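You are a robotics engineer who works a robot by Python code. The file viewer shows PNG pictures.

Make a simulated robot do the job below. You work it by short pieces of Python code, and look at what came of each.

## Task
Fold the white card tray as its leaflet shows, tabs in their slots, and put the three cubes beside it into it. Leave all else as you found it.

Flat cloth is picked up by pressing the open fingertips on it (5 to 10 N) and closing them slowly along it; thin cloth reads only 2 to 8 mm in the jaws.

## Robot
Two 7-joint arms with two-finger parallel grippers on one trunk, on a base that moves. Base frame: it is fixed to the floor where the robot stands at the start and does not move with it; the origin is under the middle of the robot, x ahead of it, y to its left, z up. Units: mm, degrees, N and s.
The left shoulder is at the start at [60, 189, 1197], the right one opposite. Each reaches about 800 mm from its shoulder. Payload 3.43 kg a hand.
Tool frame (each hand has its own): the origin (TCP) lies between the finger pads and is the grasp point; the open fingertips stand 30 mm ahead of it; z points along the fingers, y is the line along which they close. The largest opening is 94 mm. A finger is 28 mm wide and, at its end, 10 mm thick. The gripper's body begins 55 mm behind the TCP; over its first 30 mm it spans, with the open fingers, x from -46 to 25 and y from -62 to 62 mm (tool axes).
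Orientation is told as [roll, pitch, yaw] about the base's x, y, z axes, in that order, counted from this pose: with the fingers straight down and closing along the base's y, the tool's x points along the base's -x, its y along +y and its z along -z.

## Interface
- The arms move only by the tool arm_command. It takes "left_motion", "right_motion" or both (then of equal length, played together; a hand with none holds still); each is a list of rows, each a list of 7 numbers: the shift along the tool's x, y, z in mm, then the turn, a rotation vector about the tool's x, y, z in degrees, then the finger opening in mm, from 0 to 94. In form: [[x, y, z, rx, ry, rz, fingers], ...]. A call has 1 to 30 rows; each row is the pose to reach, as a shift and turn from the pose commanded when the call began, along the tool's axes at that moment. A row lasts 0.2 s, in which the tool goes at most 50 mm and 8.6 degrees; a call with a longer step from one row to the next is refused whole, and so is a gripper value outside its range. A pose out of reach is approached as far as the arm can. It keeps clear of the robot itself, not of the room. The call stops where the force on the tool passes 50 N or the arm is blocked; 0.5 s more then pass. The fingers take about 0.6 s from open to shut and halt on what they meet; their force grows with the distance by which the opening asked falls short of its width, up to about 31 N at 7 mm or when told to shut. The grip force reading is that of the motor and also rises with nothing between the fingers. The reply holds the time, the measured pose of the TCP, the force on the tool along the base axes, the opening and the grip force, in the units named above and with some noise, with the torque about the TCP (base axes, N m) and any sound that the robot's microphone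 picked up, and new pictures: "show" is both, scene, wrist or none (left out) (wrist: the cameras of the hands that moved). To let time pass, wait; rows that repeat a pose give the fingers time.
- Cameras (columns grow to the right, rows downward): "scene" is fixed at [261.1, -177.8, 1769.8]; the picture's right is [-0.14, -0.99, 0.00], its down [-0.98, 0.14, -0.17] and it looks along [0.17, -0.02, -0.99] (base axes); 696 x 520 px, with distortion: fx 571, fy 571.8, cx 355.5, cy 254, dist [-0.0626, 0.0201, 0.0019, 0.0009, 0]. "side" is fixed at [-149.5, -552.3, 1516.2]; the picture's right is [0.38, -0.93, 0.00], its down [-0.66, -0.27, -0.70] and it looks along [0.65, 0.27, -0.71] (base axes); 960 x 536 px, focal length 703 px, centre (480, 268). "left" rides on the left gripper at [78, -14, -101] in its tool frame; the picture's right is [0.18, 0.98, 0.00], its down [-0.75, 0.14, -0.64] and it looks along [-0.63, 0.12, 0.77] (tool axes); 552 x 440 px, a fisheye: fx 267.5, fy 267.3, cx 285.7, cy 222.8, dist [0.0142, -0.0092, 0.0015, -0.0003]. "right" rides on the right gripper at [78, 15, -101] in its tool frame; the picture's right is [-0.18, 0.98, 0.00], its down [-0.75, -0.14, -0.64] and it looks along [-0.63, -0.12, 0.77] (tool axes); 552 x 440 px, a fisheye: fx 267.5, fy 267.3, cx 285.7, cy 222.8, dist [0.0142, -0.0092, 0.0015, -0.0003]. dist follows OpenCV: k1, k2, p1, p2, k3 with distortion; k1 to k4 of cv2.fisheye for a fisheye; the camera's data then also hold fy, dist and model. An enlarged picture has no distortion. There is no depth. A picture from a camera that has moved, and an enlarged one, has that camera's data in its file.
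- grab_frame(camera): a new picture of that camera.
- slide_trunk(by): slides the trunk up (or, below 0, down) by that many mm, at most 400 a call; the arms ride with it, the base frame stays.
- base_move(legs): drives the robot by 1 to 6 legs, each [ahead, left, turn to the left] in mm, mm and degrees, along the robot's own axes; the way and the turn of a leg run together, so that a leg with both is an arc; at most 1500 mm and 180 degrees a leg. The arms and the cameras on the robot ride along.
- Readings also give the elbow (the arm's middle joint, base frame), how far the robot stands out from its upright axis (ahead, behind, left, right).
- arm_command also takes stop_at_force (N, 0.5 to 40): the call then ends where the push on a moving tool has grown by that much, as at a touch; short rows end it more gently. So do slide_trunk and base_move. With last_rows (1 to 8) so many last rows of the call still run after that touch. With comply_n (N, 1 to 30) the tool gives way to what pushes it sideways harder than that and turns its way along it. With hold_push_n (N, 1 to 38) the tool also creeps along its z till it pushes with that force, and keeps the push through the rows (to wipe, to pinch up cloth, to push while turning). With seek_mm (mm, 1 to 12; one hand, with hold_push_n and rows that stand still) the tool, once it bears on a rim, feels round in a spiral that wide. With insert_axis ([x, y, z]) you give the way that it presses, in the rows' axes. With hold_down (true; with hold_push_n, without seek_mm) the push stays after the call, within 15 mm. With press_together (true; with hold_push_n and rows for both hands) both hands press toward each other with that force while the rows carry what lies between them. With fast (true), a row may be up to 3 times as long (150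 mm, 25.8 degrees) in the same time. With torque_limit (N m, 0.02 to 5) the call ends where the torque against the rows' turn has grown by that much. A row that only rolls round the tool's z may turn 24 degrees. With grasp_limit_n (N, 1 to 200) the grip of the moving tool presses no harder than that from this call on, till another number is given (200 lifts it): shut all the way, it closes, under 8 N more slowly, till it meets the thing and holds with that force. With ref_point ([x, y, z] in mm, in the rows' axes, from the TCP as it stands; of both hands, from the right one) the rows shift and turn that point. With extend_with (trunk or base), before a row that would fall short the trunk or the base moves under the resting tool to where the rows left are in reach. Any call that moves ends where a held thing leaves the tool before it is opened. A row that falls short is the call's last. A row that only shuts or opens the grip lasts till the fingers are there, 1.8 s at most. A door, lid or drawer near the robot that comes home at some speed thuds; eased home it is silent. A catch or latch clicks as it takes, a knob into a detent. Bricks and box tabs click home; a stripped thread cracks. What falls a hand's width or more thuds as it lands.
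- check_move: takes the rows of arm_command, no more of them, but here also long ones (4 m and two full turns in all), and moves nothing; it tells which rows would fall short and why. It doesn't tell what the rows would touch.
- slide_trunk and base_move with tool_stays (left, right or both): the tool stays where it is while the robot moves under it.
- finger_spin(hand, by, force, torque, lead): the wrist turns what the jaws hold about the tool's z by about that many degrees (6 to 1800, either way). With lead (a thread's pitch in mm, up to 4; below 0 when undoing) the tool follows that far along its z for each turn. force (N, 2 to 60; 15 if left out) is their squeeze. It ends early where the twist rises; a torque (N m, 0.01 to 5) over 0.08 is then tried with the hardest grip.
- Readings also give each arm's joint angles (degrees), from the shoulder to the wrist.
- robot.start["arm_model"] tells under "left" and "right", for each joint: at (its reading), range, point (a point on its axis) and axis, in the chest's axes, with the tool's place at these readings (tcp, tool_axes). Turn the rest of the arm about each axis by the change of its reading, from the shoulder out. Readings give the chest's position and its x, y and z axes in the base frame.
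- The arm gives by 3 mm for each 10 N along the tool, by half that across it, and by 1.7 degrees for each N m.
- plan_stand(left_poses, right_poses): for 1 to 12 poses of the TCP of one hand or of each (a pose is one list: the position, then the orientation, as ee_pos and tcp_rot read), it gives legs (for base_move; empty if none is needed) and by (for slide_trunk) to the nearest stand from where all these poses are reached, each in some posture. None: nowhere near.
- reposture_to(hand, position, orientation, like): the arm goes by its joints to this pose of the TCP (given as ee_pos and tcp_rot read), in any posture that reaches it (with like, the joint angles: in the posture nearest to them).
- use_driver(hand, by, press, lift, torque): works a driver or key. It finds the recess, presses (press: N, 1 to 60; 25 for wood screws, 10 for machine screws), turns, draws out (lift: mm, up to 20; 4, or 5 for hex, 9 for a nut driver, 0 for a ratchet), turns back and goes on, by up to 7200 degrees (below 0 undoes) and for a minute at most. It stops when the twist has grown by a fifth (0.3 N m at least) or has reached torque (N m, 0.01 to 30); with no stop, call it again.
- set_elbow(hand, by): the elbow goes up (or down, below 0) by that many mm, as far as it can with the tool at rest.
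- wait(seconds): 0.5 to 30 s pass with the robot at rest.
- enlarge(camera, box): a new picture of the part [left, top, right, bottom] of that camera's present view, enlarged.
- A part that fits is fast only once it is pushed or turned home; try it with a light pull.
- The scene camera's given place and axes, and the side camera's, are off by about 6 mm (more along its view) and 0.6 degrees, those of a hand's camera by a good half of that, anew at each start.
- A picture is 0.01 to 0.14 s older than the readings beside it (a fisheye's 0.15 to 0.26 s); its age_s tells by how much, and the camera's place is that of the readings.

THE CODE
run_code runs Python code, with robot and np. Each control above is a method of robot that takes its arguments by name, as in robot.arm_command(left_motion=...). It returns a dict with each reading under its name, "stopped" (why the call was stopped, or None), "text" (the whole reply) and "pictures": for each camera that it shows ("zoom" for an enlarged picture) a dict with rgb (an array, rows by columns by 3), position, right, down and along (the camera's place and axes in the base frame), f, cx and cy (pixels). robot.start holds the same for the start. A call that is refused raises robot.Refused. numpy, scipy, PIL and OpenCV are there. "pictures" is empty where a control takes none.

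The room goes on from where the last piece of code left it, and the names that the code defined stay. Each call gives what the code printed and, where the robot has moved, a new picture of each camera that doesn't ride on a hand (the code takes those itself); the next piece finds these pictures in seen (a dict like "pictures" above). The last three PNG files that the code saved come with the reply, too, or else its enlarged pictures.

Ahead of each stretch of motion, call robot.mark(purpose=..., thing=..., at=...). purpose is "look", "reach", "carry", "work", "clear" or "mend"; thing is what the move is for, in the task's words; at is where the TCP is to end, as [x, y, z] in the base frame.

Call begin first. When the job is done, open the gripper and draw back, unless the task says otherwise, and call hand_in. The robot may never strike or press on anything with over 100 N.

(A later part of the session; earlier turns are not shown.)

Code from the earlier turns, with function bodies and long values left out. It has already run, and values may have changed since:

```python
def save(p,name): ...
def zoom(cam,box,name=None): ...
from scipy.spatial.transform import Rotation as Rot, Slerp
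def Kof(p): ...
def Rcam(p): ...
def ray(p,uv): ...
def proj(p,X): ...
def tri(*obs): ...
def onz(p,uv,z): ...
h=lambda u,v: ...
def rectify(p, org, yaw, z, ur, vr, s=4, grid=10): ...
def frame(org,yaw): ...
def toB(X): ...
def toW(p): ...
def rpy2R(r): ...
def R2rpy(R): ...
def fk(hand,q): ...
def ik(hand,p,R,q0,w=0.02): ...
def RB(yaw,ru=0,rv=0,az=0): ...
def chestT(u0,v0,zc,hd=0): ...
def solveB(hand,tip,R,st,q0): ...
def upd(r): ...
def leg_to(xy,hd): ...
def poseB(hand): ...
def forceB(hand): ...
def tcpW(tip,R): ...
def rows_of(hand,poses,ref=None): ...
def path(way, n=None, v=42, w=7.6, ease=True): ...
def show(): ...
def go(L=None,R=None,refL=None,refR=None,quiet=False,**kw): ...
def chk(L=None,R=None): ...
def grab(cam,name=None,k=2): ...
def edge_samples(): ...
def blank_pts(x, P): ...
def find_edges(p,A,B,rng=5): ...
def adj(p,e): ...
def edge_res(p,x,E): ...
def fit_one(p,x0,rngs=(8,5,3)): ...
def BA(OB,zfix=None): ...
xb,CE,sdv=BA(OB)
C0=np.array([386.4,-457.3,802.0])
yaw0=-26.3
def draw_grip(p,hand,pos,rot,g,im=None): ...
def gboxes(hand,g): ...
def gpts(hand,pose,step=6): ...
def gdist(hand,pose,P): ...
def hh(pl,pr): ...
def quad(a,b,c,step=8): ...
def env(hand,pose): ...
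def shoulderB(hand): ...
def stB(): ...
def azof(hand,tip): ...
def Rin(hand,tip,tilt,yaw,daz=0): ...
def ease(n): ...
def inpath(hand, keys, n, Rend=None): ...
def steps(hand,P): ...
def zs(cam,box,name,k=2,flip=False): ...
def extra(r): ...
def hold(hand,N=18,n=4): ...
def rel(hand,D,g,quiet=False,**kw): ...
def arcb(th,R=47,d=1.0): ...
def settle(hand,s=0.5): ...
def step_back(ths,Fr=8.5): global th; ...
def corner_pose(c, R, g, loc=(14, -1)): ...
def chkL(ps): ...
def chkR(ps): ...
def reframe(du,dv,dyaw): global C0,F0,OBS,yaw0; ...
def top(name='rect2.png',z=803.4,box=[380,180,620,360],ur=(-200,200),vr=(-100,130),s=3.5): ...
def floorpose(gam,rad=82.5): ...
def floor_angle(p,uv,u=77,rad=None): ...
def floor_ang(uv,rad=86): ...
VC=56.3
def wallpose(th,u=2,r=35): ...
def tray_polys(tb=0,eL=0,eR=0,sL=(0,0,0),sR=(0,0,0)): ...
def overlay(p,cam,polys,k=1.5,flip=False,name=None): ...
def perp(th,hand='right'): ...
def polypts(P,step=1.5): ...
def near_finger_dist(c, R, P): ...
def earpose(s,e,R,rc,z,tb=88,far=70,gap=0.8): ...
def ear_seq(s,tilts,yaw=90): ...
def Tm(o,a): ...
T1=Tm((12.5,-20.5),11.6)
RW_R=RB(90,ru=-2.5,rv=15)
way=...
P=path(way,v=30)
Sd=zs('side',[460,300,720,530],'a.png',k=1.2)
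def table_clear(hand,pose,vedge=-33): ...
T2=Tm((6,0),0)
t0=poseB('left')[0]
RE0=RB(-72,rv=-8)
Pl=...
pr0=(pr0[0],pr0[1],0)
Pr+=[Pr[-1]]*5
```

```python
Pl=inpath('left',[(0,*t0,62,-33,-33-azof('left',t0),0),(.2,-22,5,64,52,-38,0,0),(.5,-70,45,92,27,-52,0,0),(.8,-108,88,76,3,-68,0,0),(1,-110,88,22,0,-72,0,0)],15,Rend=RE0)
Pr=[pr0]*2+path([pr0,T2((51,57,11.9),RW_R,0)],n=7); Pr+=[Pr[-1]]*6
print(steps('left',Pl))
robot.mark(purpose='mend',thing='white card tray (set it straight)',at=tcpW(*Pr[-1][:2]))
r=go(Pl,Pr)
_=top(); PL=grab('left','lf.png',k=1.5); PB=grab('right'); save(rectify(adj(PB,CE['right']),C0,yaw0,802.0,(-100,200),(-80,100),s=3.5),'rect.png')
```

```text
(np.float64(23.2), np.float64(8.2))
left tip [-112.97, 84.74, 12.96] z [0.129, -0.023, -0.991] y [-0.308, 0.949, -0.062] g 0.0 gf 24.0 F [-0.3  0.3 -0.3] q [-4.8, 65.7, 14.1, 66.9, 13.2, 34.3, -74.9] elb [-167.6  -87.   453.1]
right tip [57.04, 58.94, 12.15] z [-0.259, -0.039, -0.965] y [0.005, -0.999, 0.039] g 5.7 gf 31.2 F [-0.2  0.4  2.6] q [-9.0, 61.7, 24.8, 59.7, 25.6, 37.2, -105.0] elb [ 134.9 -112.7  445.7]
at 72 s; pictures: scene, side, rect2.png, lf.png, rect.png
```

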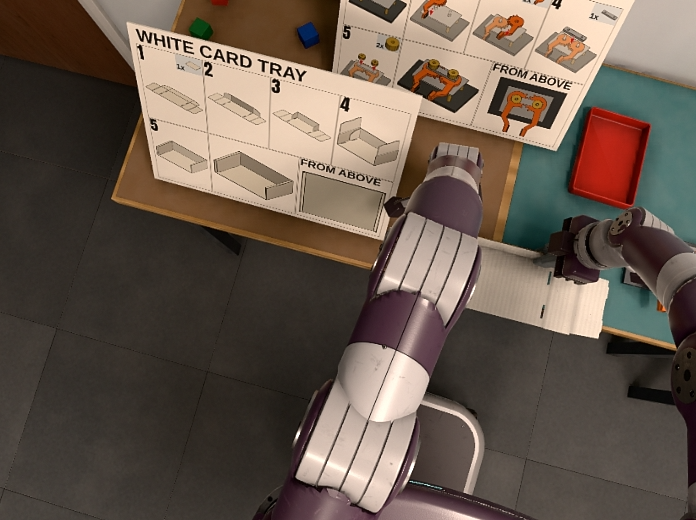

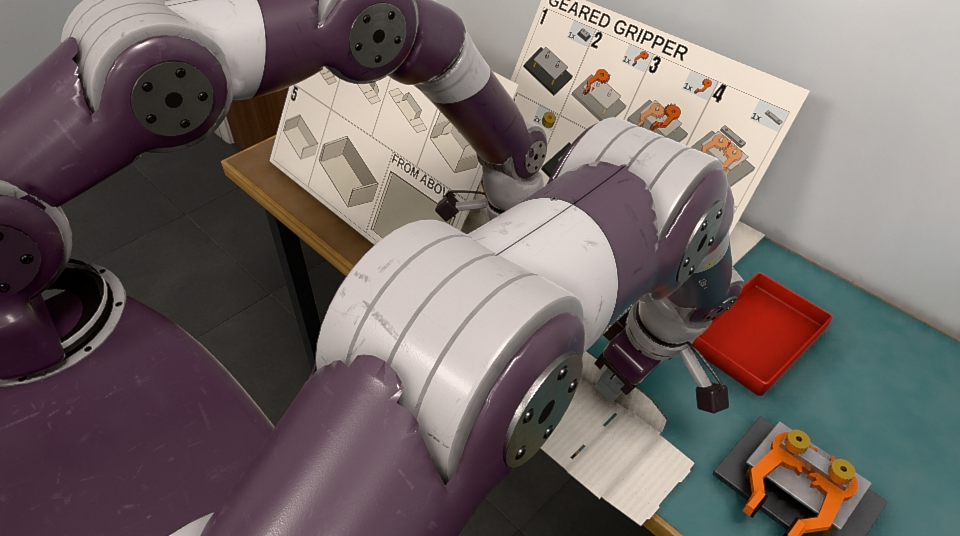

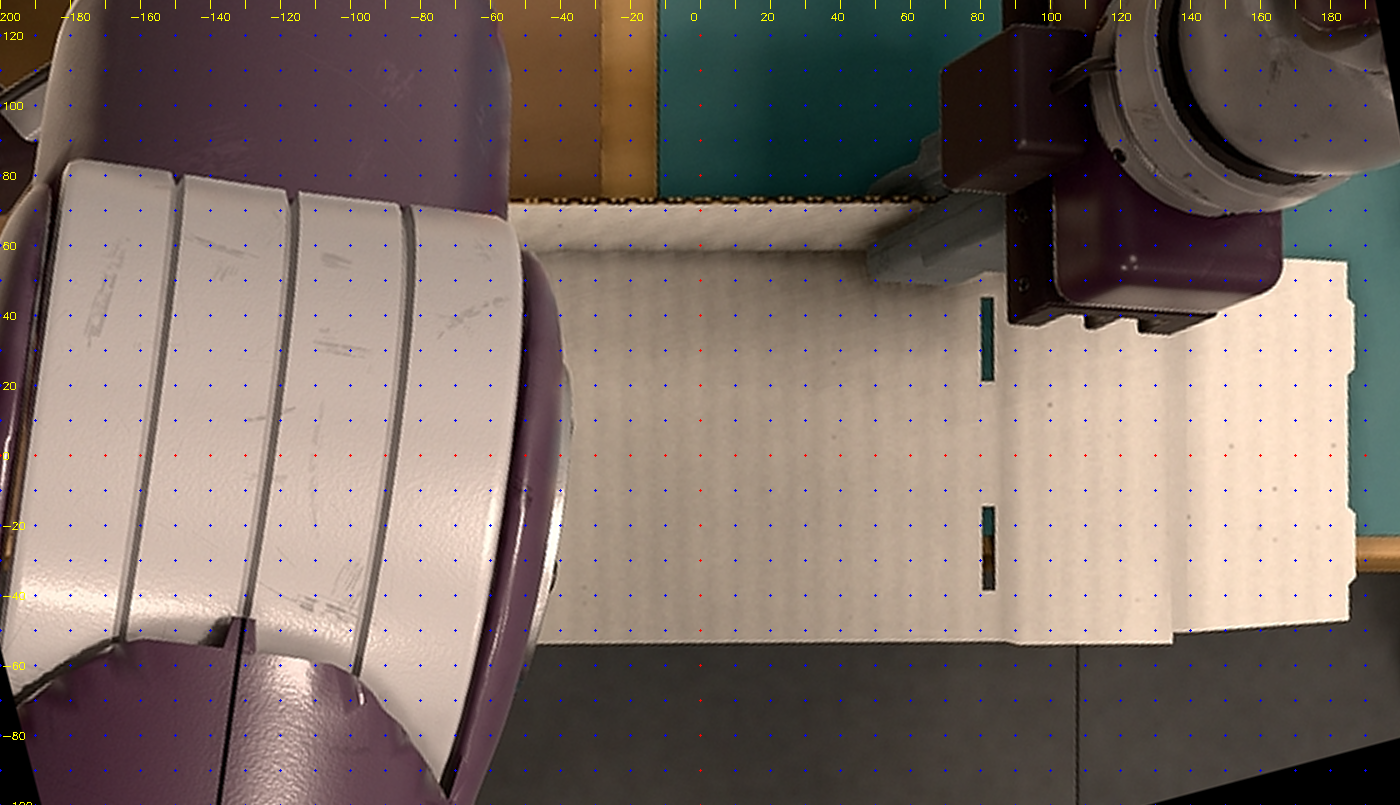

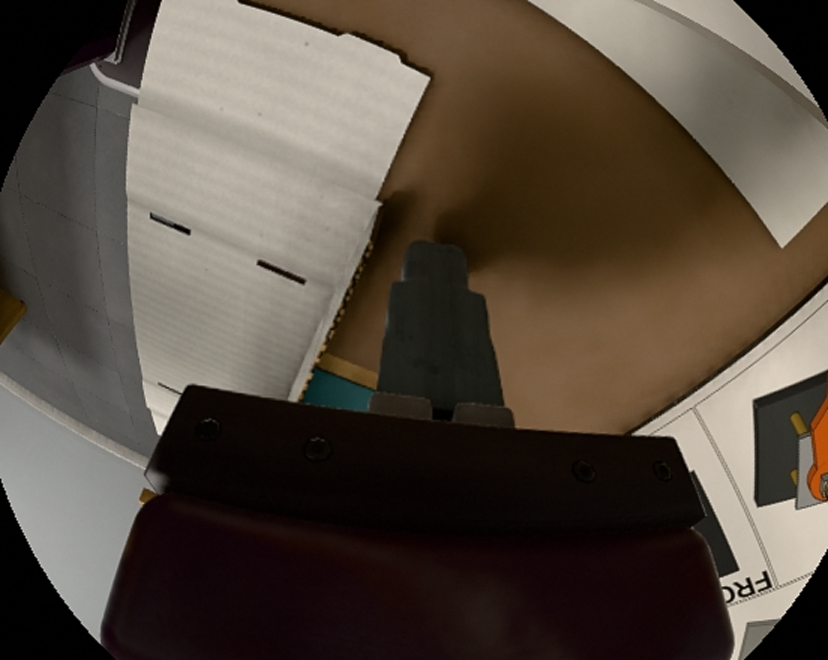

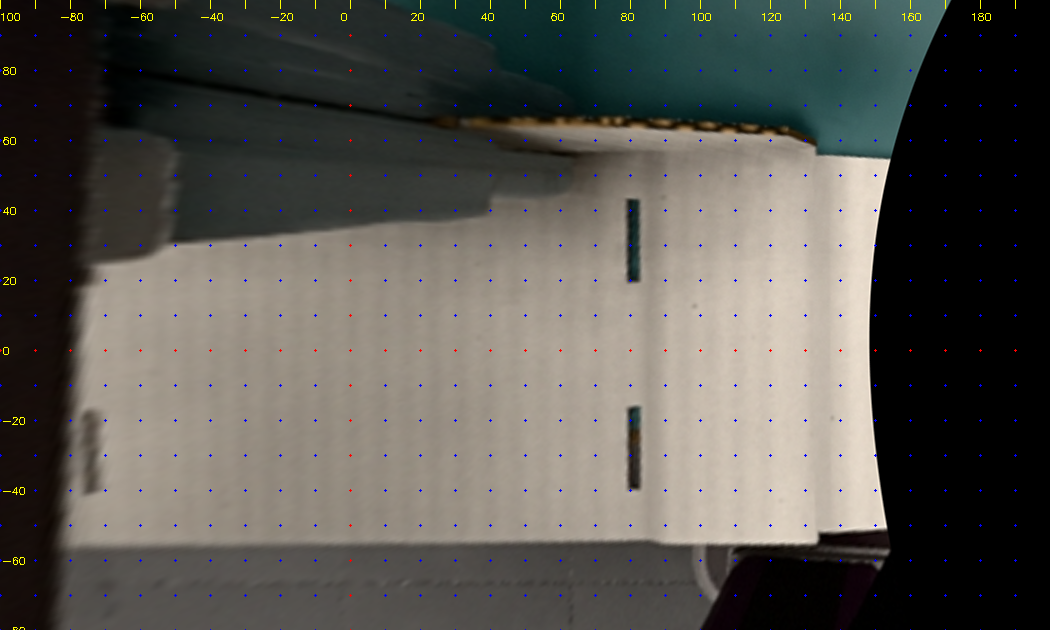

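```python
reframe(5.0,2.7,0.2)
def near_finger_dist(c,R,P):
    sg=-np.sign(R[1,1]); Q=((P-c)@R+[0,0,30])*[1,sg,1]; d=1e9
    for a,b in (([-14,0,5],[14,10,30]),([-15,-2.1,-55],[15,15,5])):
        d=min(d,np.linalg.norm(np.maximum(0,np.maximum(np.array(a)-Q,Q-np.array(b))),axis=1).min())
    return d
def earpose(s,e,R,rc,z,tb=88,far=66,gap=0.8):
    P=polypts(tray_polys(tb,e,e)['earL' if s<0 else 'earR']); a=np.radians(e); sg=-np.sign(R[1,1])
    d=np.array([s*np.cos(a),-np.sin(a),0]); n=np.array([s*np.sin(a),np.cos(a),0])
    for off in np.arange(50,-5,-0.25):
        c=np.array([s*79.2,VC+5,z])+rc*d+off*n
        if near_finger_dist(c,R,P)<=gap: break
    g=max(0,far-c[1]); g=0 if g<6 else g
    return (c-sg*R[:,1]*g/2,R,g)
def ear_seq(s,es,tilts,yaws):
    return [earpose(s,e,RB(y,rv=tl),rc=np.interp(e,[0,50,90,142],[36,35,34,34]),z=6+14*np.sin(np.radians(abs(tl))),gap=3 if e==0 else .8,far=70) for e,tl,y in zip(es,tilts,yaws)]
es=[0,18,38,58,80,102,122,140]
EL=ear_seq(-1,es,[-7,-7,-7,-8,-10,-12,-14,-15],[-72,-72,-72,-74,-78,-83,-87,-90])
for p in EL: print(np.round(p[0],1),round(p[2],1),hh(p,poseB('right')),env('left',p)['L1'])
chkL(EL)
robot.mark(purpose='work',thing='left ear of the back wall (fold in)',at=tcpW((-45,52,10),RB(-90,rv=-15)))
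if min(env('left',p)['L1'][0] for p in EL)>15:
    r=go(L=EL[:4]); PL=grab('left'); _=overlay(PL,'left',tray_polys(88,58),name='lf.png')
```

```text
[-115.2   79.     7.7] 0 (109, 'bump', 'bump') (25, 'cam')
[-117.9   65.1    7.5] 9.3 (111, 'bump', 'bump') (36, 'flange')
[-119.1   60.3    7.4] 18.6 (113, 'bump', 'bump') (36, 'flange')
[-115.7   54.7    7.4] 29.5 (111, 'bump', 'bump') (38, 'flange')
[-105.2   49.8    7.7] 39.6 (105, 'bump', 'bump') (41, 'cam')
[-89.7  47.3   8.3] 45.1 (94, 'bump', 'bump') (35, 'cam')
[-74.8  47.3   9.1] 45.3 (84, 'bump', 'bump') (29, 'cam')
[-61.2  49.9   9.6] 40.1 (72, 'bump', 'bump') (29, 'cam')
every row is in reach
left tip [-113.66, 55.4, 7.98] z [0.137, 0.001, -0.991] y [-0.272, 0.961, -0.036] g 29.3 gf 0.1 F [-0.3  0.8  0.1] q [-5.5, 60.3, 19.2, 74.1, 17.8, 26.1, -81.3] elb [-167.5  -95.7  467.9]
right tip [51.96, 55.81, 12.28] z [-0.262, -0.044, -0.964] y [0.005, -0.999, 0.044] g 5.7 gf 30.5 F [ 1.1 -0.4  2.6] q [-8.9, 61.9, 24.7, 59.4, 25.9, 37.7, -105.4] elb [ 131.4 -117.   445.3]
at 73 s; pictures: scene, side, lf.png
```

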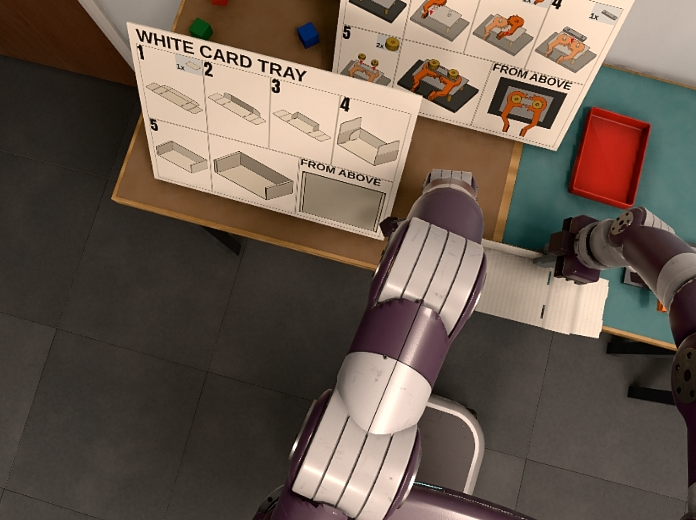

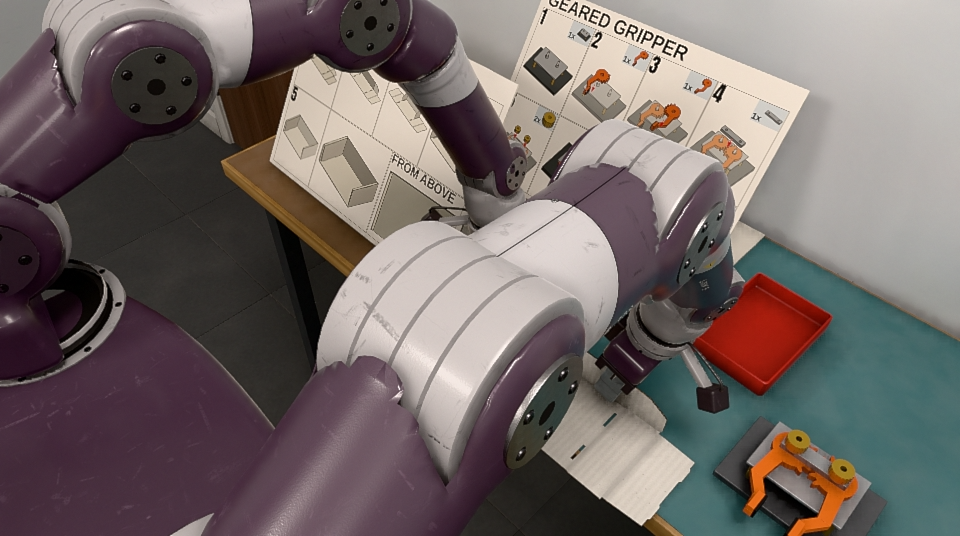

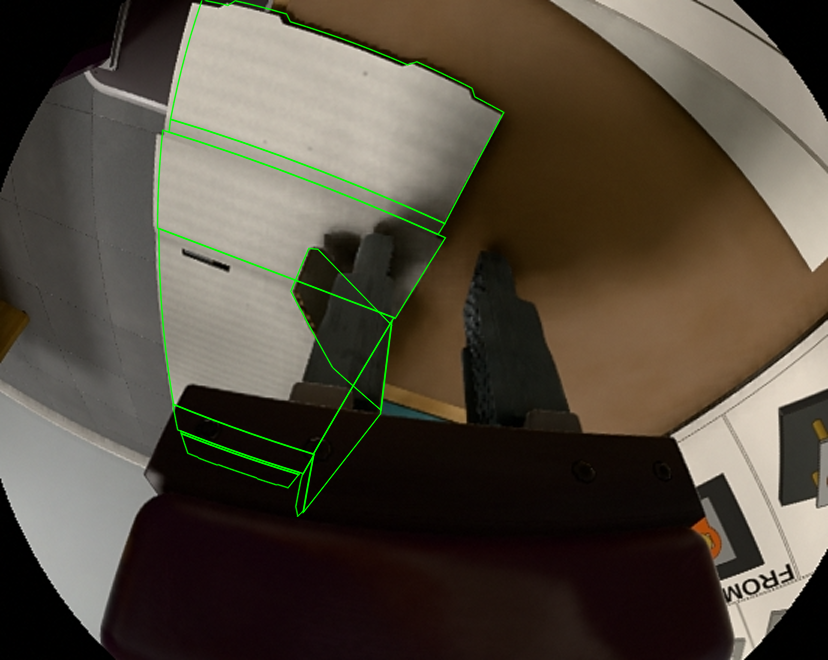

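```python
RW_L=RB(-90,ru=-2,rv=-15)
P=EL[4:]+[((-50,52,9.6),RB(-90,ru=-1,rv=-15),30),((-43,53,8.5),RW_L,19),((-42,54.3,7.5),RW_L,11)]
r=go(L=P); PL=grab('left'); _=overlay(PL,'left',tray_polys(88,172),name='lf.png'); _=zs('left',[230,120,370,232],'a.png',k=1.5)
```

```text
left tip [-42.09, 55.11, 8.06] z [0.261, -0.037, -0.965] y [0.005, 0.999, -0.037] g 24.5 gf 0.2 F [ 0.5 -0.7  0.6] q [-10.5, 62.8, 20.2, 67.2, 29.7, 31.7, -101.9] elb [-140.6  -97.4  453.1]
right tip [52.2, 56.27, 12.19] z [-0.264, -0.04, -0.964] y [0.002, -0.999, 0.04] g 5.7 gf 31.5 F [1.2 1.2 4.1] q [-8.9, 61.9, 24.7, 59.5, 25.8, 37.5, -105.2] elb [ 131.4 -117.   445.3]
at 76 s; pictures: scene, side, lf.png, a.png
```

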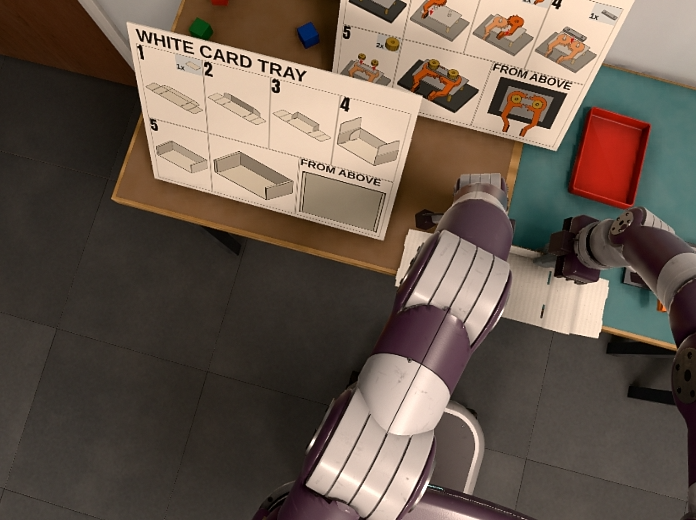

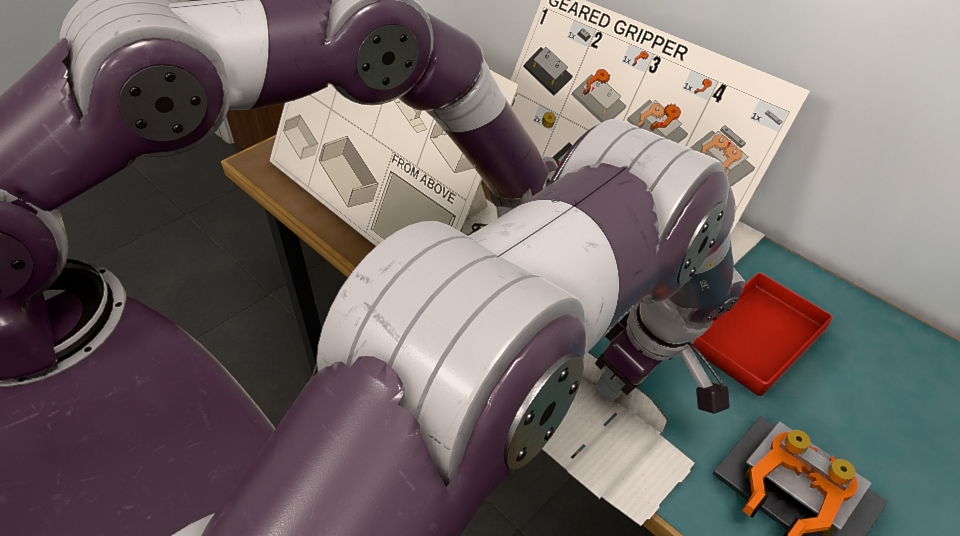

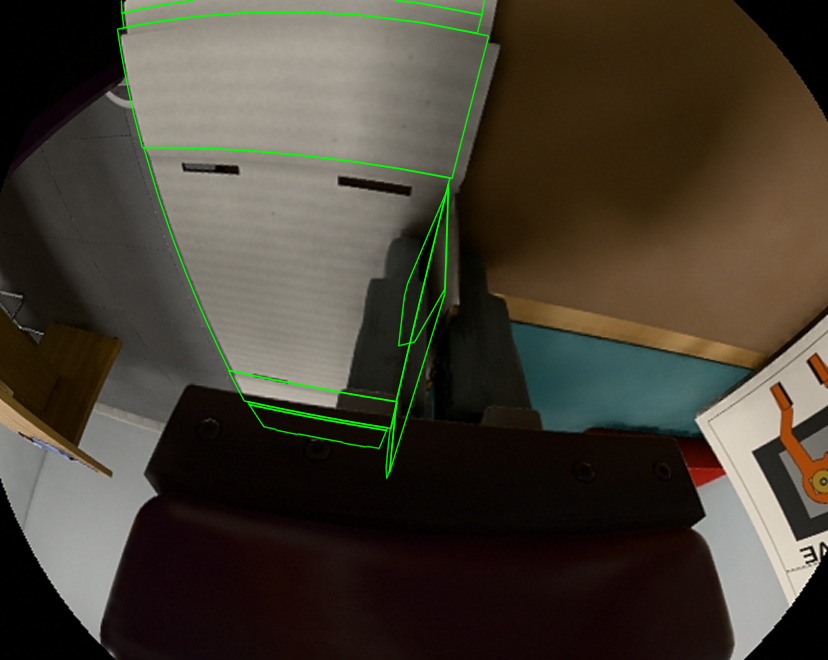

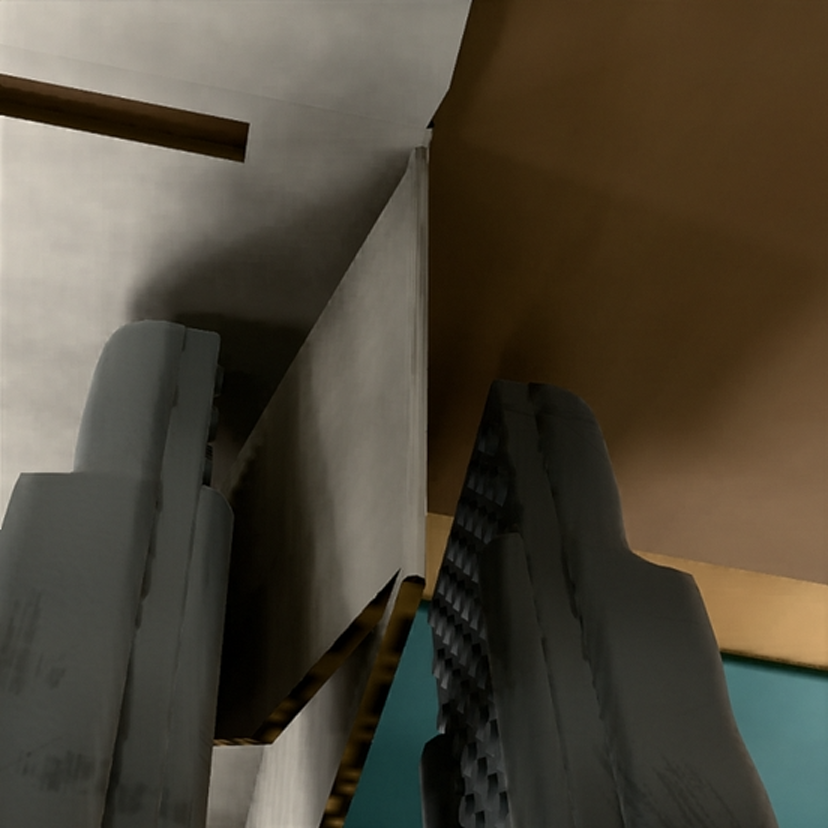

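```python
def hold(hand,N=18,n=4,g=0):
    t,R,_=poseB(hand); ax=(R.T@[0,0,-1.]).tolist()
    r=upd(robot.arm_command(**{hand+'_motion':[[0,0,0,0,0,0,g]]*n},hold_push_n=N,insert_axis=ax,hold_down=True))
    print(r['time_s'],r['stopped'],extra(r)); show(); return r
_=zs('left',[230,120,370,232],'b.png',k=1.2)
r=hold('left',18,n=4,g=11)
_=zs('left',[230,120,370,232],'a.png',k=1.2)
```

```text
77.0 None []
left tip [-43.14, 53.41, 4.24] z [0.257, -0.048, -0.965] y [0.009, 0.999, -0.047] g 12.1 gf 3.9 F [-0.1 -4.8 16.9] q [-10.5, 64.0, 19.6, 66.1, 28.8, 32.7, -101.2] elb [-142.8  -98.7  446.1]
right tip [51.65, 55.72, 12.1] z [-0.266, -0.036, -0.963] y [-0.003, -0.999, 0.039] g 5.7 gf 30.7 F [1.2 2.7 1.3] q [-8.9, 62.2, 24.6, 59.2, 26.1, 37.5, -105.2] elb [ 131.2 -119.1  443.2]
at 77 s; pictures: scene, side, b.png, a.png
```

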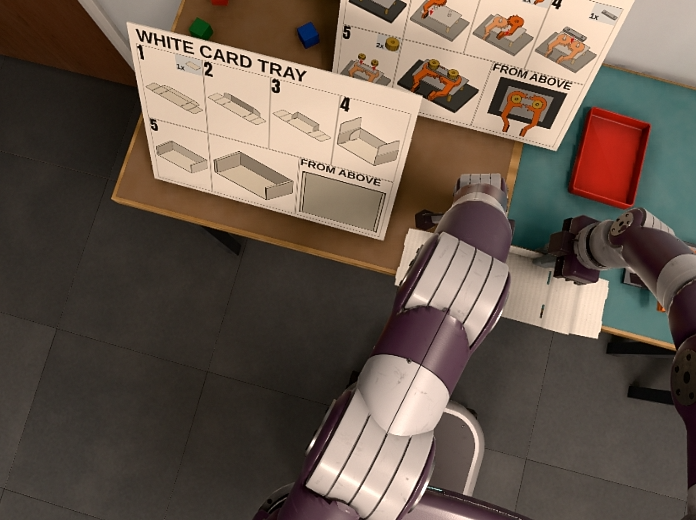

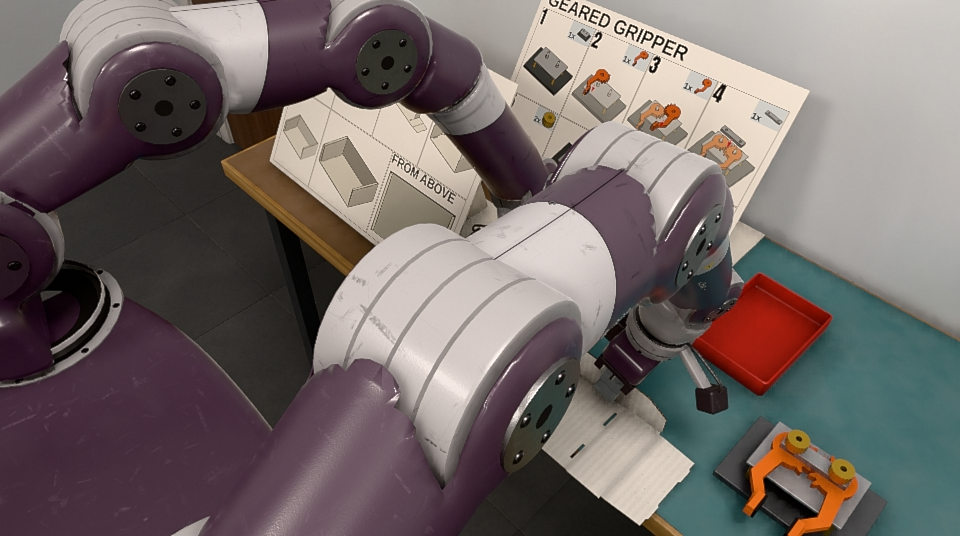

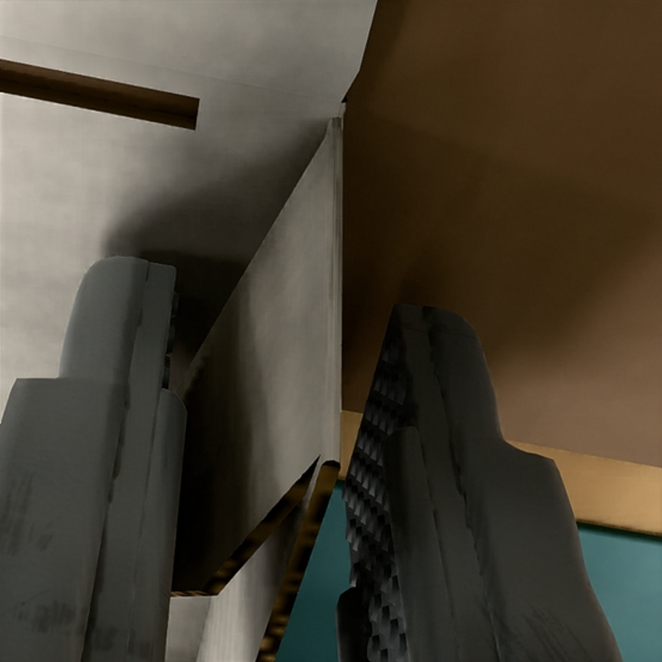

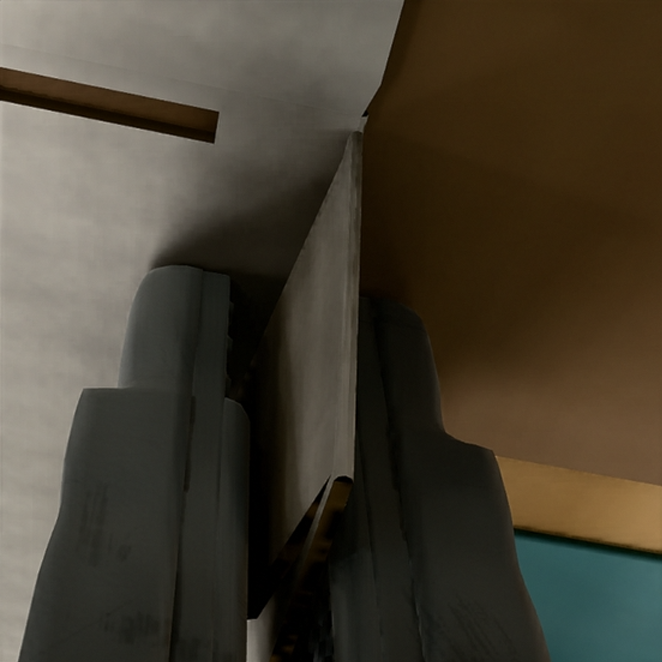

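```python
ER=ear_seq(1,es,[7,7,7,8,10,12,14,15],[78,78,78,78,80,84,88,90])
P=path([(poseB('right')[0],poseB('right')[1],24),((60,56.5,34),RB(90,ru=-2,rv=14),24),((84,59,57),RB(88,rv=12),22),((110,78,55),RB(83,rv=9),14),((117,84,24),RB(78,rv=7),0)],v=26)
P=[(poseB('right')[0],poseB('right')[1],24)]*2+P+ER[:4]
print(len(P),steps('right',P),[min(v[0] for v in env('right',p).values()) for p in P]); chkR(P+ER[4:])
robot.mark(purpose='work',thing='right ear of the back wall (fold in)',at=tcpW((43,54,8),RW_R))
r=go(R=P); PB=grab('right'); _=overlay(PB,'right',tray_polys(90,170,58),name='r.png')
```

```text
12 (np.float64(24.4), np.float64(4.8)) [57, 57, 65, 83, 94, 86, 71, 67, 54, 54, 54, 52]
every row is in reach
left tip [-43.12, 53.77, 4.23] z [0.255, -0.048, -0.966] y [0.009, 0.999, -0.047] g 12.1 gf 4.5 F [-0.  -5.1 17.7] q [-10.5, 64.1, 19.5, 66.0, 28.6, 32.7, -100.9] elb [-143.1  -97.   449.7]
right tip [114.42, 55.23, 6.1] z [-0.141, -0.001, -0.99] y [-0.199, -0.98, 0.029] g 29.8 gf 0.0 F [ 0.2 -1.1 -0.8] q [-5.0, 60.1, 25.5, 62.6, 14.9, 32.5, -89.2] elb [ 154.4 -120.2  451.7]
at 81 s; pictures: scene, side, r.png
```

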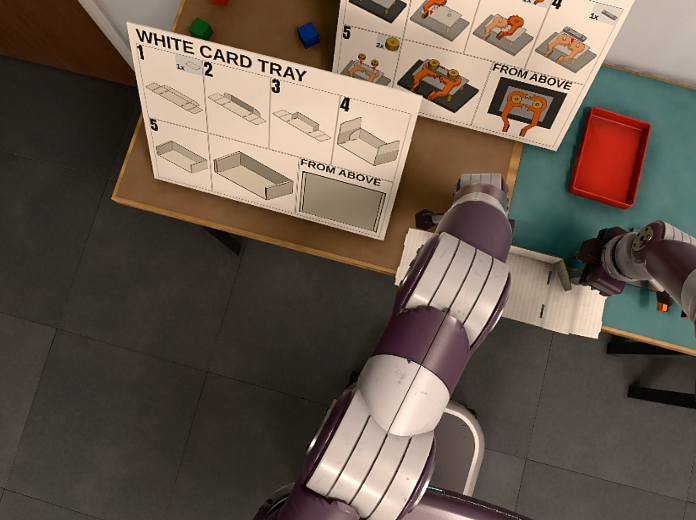

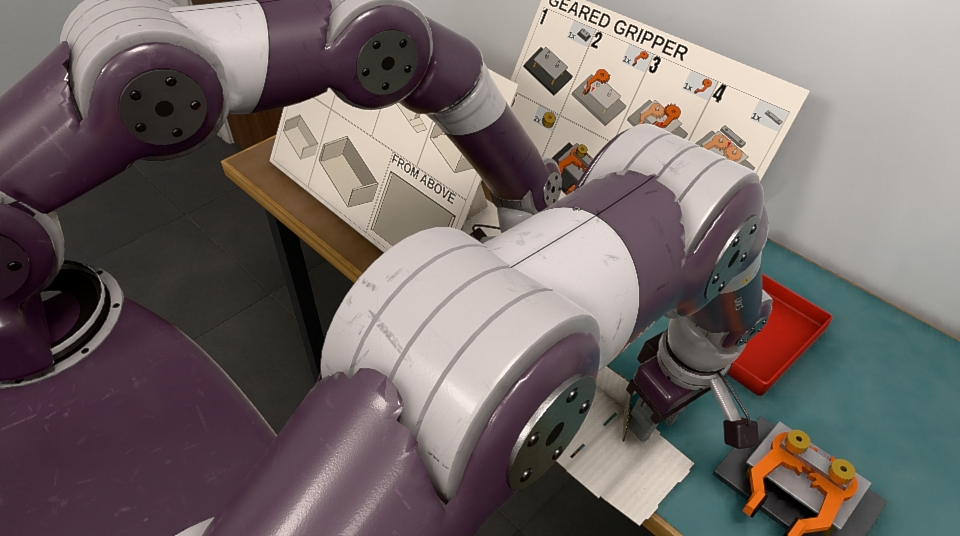

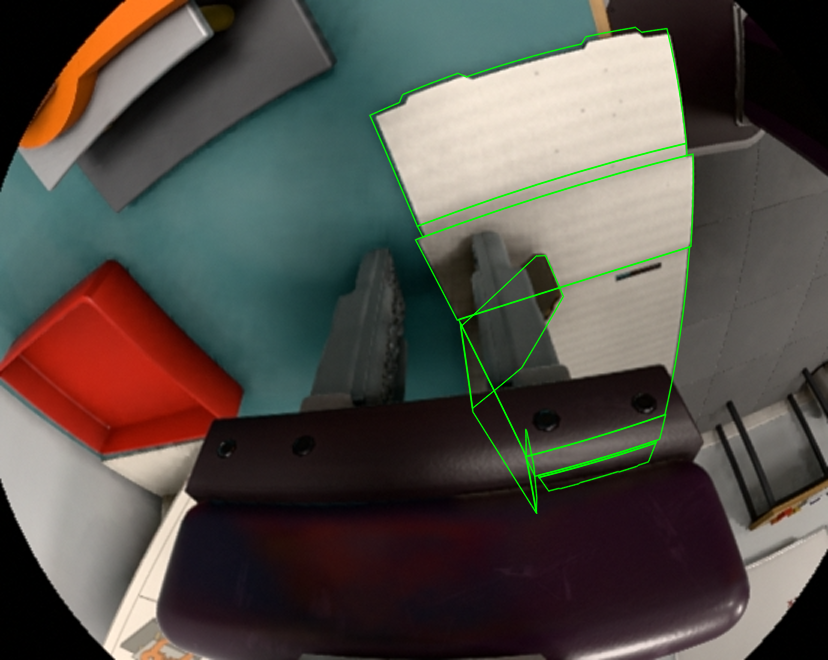

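```python
RW_R=RB(90,ru=-1.5,rv=15)
P=ER[4:]+[((50,52,10.5),RB(90,ru=-1,rv=15),28),((43,53,10),RW_R,15),((42,54.5,9.5),RW_R,8),((42,54.5,9.5),RW_R,8),((42,54.5,9.5),RW_R,8)]
r=go(R=P); _=zs('right',[230,120,370,232],'a.png',k=1.2)
```

```text
left tip [-45.07, 55.08, 4.59] z [0.25, -0.044, -0.967] y [0.006, 0.999, -0.044] g 12.0 gf 3.8 F [-7.1 -3.2 17.1] q [-10.3, 64.0, 19.5, 66.1, 28.3, 32.5, -100.7] elb [-139.   -99.1  446.9]
right tip [46.06, 53.58, 10.35] z [-0.26, -0.031, -0.965] y [0.006, -1.0, 0.03] g 10.3 gf 11.9 F [14.   0.7  0.3] q [-10.0, 61.6, 25.9, 58.7, 25.8, 36.6, -104.7] elb [ 125.5 -117.2  442.7]
at 83 s; pictures: scene, side, a.png
```

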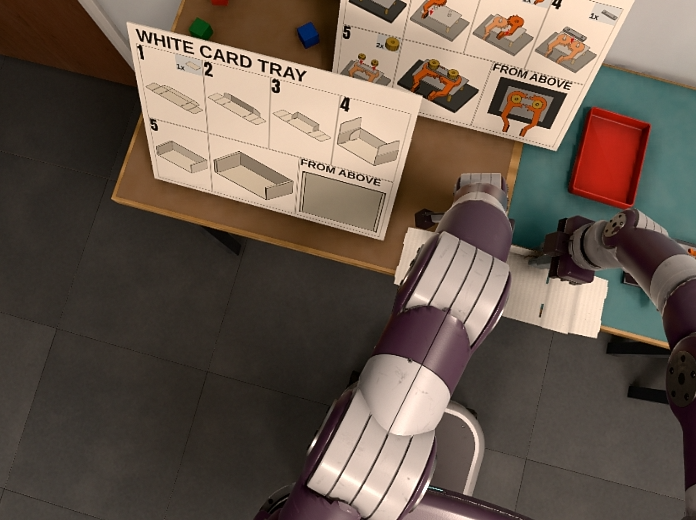

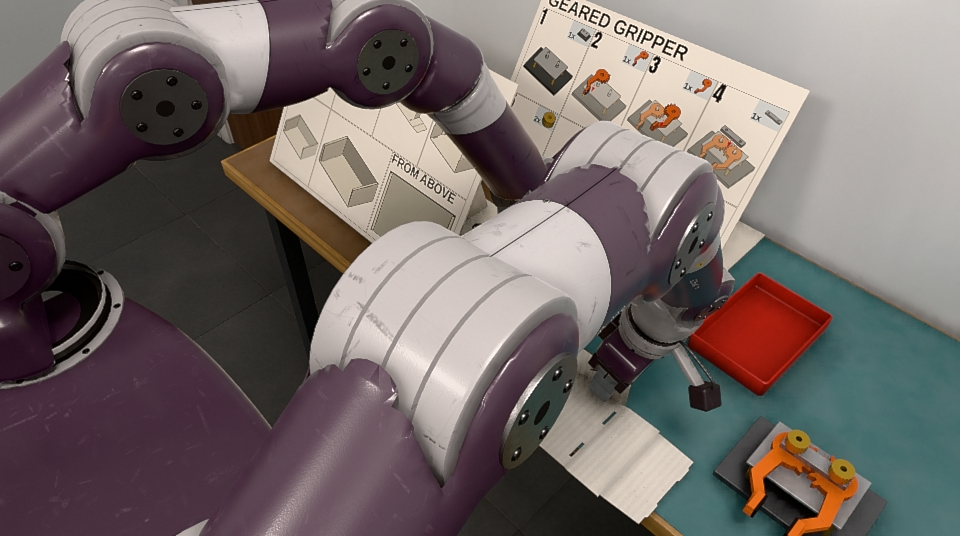

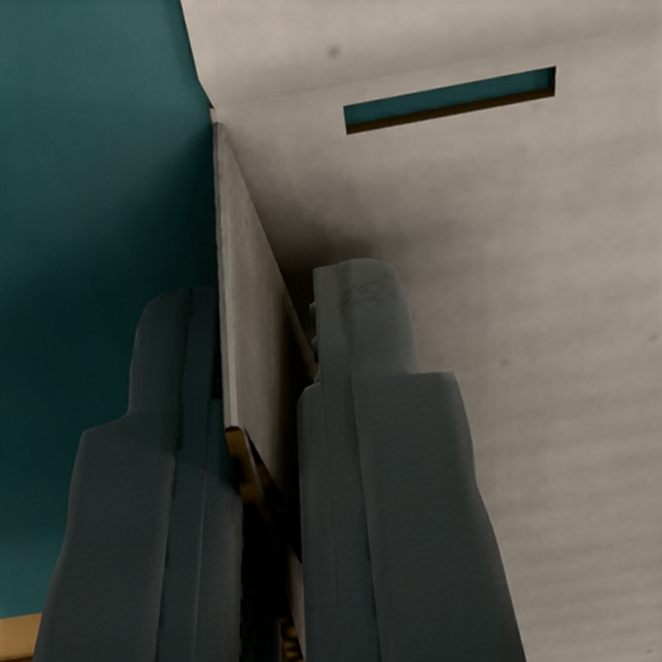

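```python
def cmd_ref(hand):
    t,R,g=poseB(hand); f=R.T@forceB(hand); return (t-R@(f*[.2,.2,.32]),R,g)
RHL=RB(-90,ru=0.5,rv=-15)
robot.mark(purpose='work',thing='white card tray floor (hold down)',at=tcpW((-45,29,5),RHL))
P=[((-45,55,8),RB(-90,ru=-2,rv=-15),26),((-45,51,10),RB(-90,ru=-1,rv=-15),48),((-45,41,10),RHL,62),((-45,32,9),RHL,62),((-45,29.5,7.5),RHL,62)]
r=go(L=P,refL=cmd_ref('left'))
PL=grab('left'); _=overlay(PL,'left',tray_polys(90,90,170),name='lf.png'); _=zs('left',[190,60,390,220],'a.png',k=1.5); _=top()
```

```text
left tip [-44.24, 30.51, 7.43] z [0.271, 0.023, -0.962] y [-0.003, 1.0, 0.024] g 62.9 gf 1.3 F [0.3 2.7 3. ] q [-11.2, 54.8, 28.9, 73.3, 41.2, 22.8, -113.7] elb [-141.1 -110.5  469.1]
right tip [42.0, 54.98, 10.02] z [-0.257, -0.031, -0.966] y [0.011, -1.0, 0.029] g 10.4 gf 12.4 F [-0.5 -2.4  1.3] q [-10.4, 61.2, 26.2, 59.0, 26.1, 36.3, -104.9] elb [ 124.8 -117.1  443.4]
at 84 s; pictures: scene, side, lf.png, a.png, rect2.png
```

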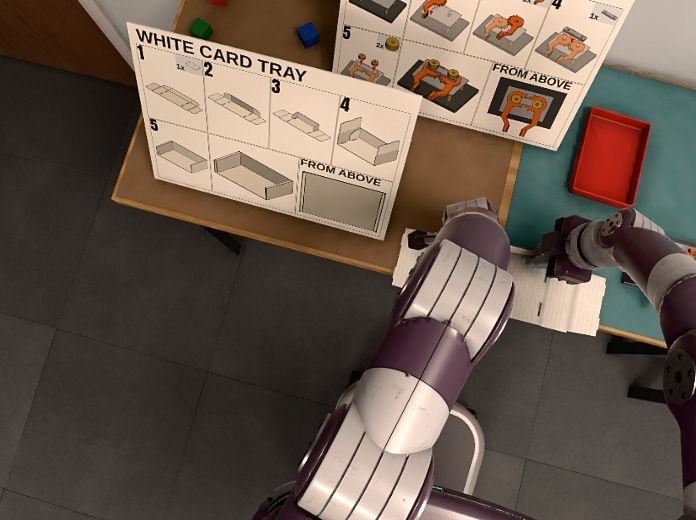

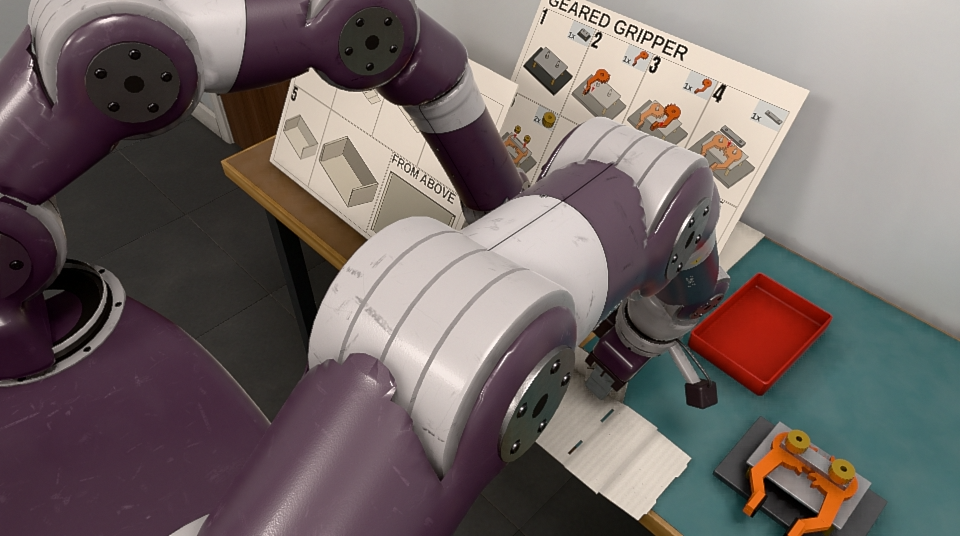

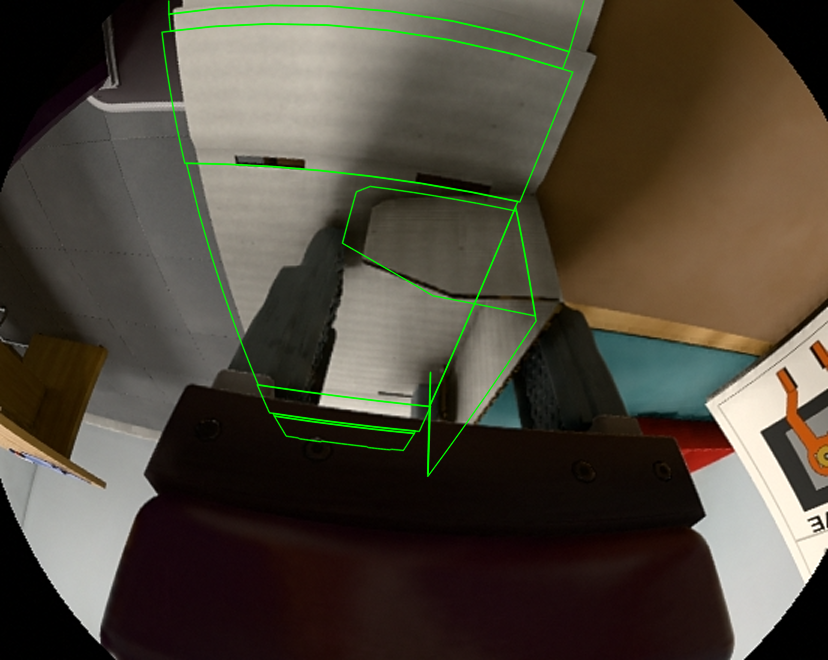

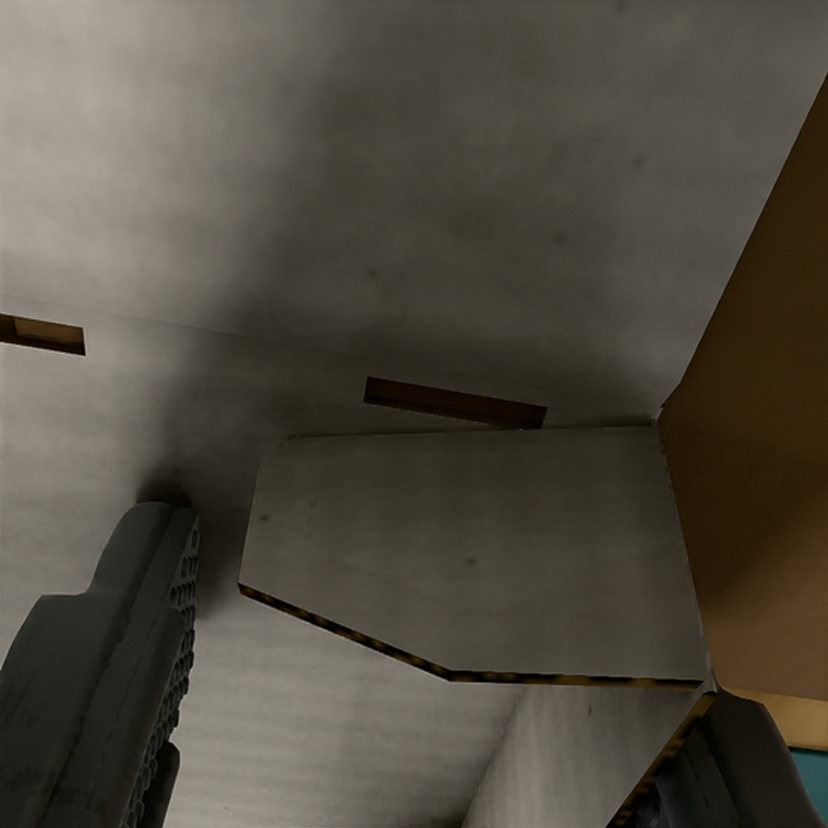

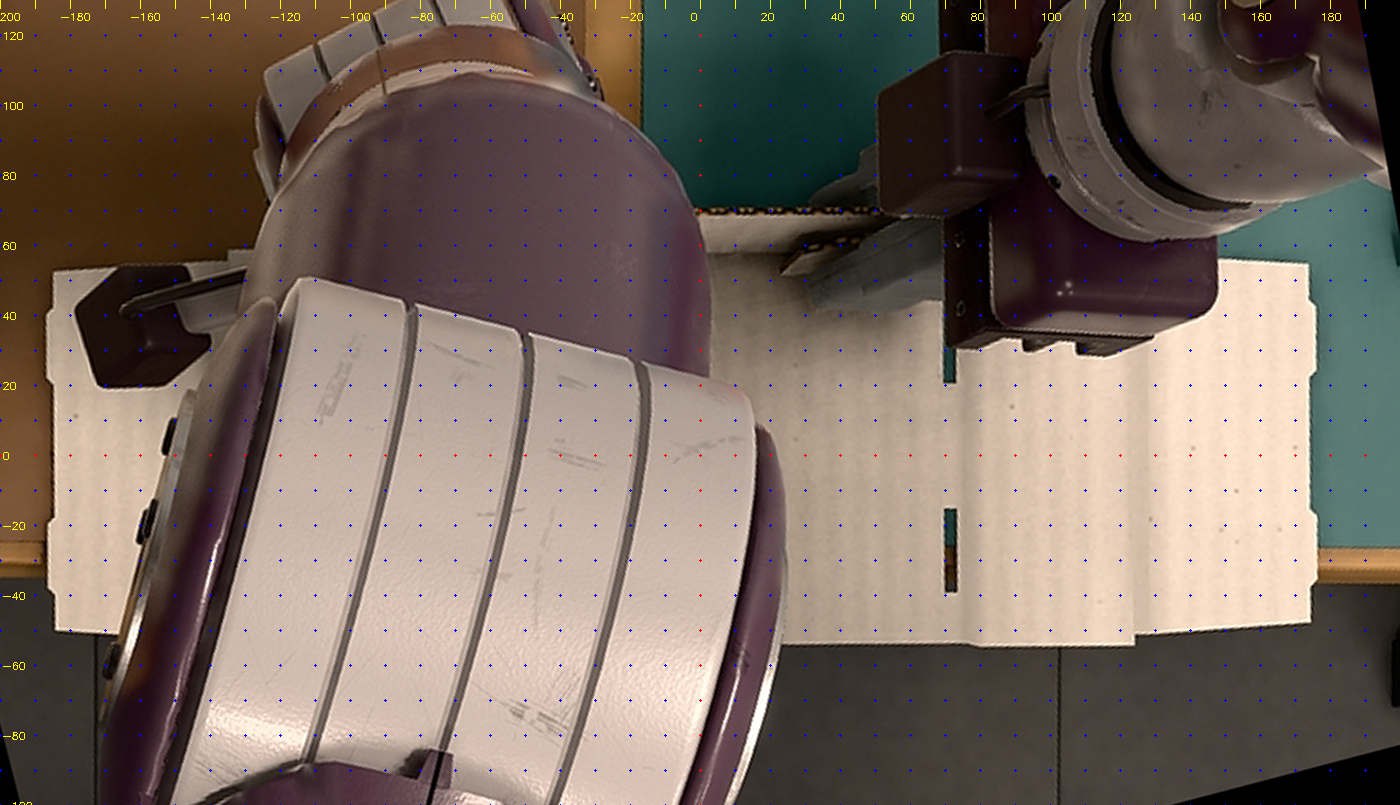

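```python
reframe(-5.2,2.5,0)
t,R,_=poseB('left')
r=go(L=[(t+[0,2,0],R,62),(t+[0,3,0],R,62)]+[(t+[0,3,0],R,62)]*2,hold_push_n=22,insert_axis=(R.T@[0,0,-1.]).tolist(),hold_down=True)
def contact(hand,R,g,polys,p0,n,gap=0.8,rng=(70,-30)):
    P=np.vstack([polypts(p,2) for p in polys]); n=np.array(n,float); off=rng[0]
    for i in range(60):
        d=gdist(hand,(np.array(p0)+off*n,R,g),P)[0]-gap
        if d<0.1 or off<rng[1]: break
        off-=max(d,0.1)
    return (np.array(p0)+off*n,R,g)
def lift_seq(hand,s,R,als,vs,rad=36):
    out=[]; k='R' if s>0 else 'L'
    for al,v in zip(als,vs):
        a=np.radians(al); tp=tray_polys(90,90,90,(al,0,0),(al,0,0)); d=np.array([s*np.cos(a),0,np.sin(a)]); n=np.array([s*np.sin(a),0,-np.cos(a)])
        rr=rad
        for it in range(3):
            ps=contact(hand,R,0,[tp['wall'+k],tp['spine'+k],tp['flap'+k]],np.array([s*81.5,v,1])+rr*d,n,gap=5 if al==0 else .8)
            P=np.vstack([polypts(tp[x+k],2) for x in('wall','spine','flap')]); c=P[gdist(hand,ps,P)[2]]; rc=(c-[s*81.5,0,1])@d
            if al<10 or al>80: break
            rr+=rad-rc
        out.append(ps); print(al,np.round(ps[0],1),'contact r',round(rc),'v',round(c[1]))
    return out
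print(azof('right',(115,-49,0)))
RLr=Rin('right',(115,-49,0),48,95)
P_,N_=gpts('right',((0,0,0),RLr,0)); print('lead',P_[[n in('tip','fing') for n in N_]][:,1].max())
LR=lift_seq('right',1,RLr,[0,15,35,55,72,89],[-50,-50,-50,-46,-42,-40])
```

```text
left tip [-39.1, 27.27, 5.22] z [0.271, 0.003, -0.963] y [-0.006, 1.0, 0.002] g 62.9 gf 2.0 F [ 2.1 -2.8 22.1] q [-10.9, 56.9, 27.0, 72.2, 38.5, 24.9, -110.8] elb [-139.6 -110.2  468.2]
right tip [47.09, 52.51, 10.05] z [-0.26, -0.03, -0.965] y [0.008, -1.0, 0.029] g 10.4 gf 12.1 F [-2.5  0.   2. ] q [-10.4, 61.8, 25.9, 58.4, 26.0, 36.6, -104.6] elb [ 130.2 -121.6  444.5]
7.824432593402957
lead 8.134348077618146
0 [117.5 -50.  -32.9] contact r 47 v -57
15 [129.1 -50.   -9.6] contact r 37 v -57
35 [124. -50.   2.] contact r 35 v -57
55 [115.8 -46.    1. ] contact r 37 v -57
72 [105.6 -42.    2.2] contact r 35 v -57
89 [ 97.2 -40.   36.7] contact r 43 v -36
at 85 s; pictures: scene, side
```

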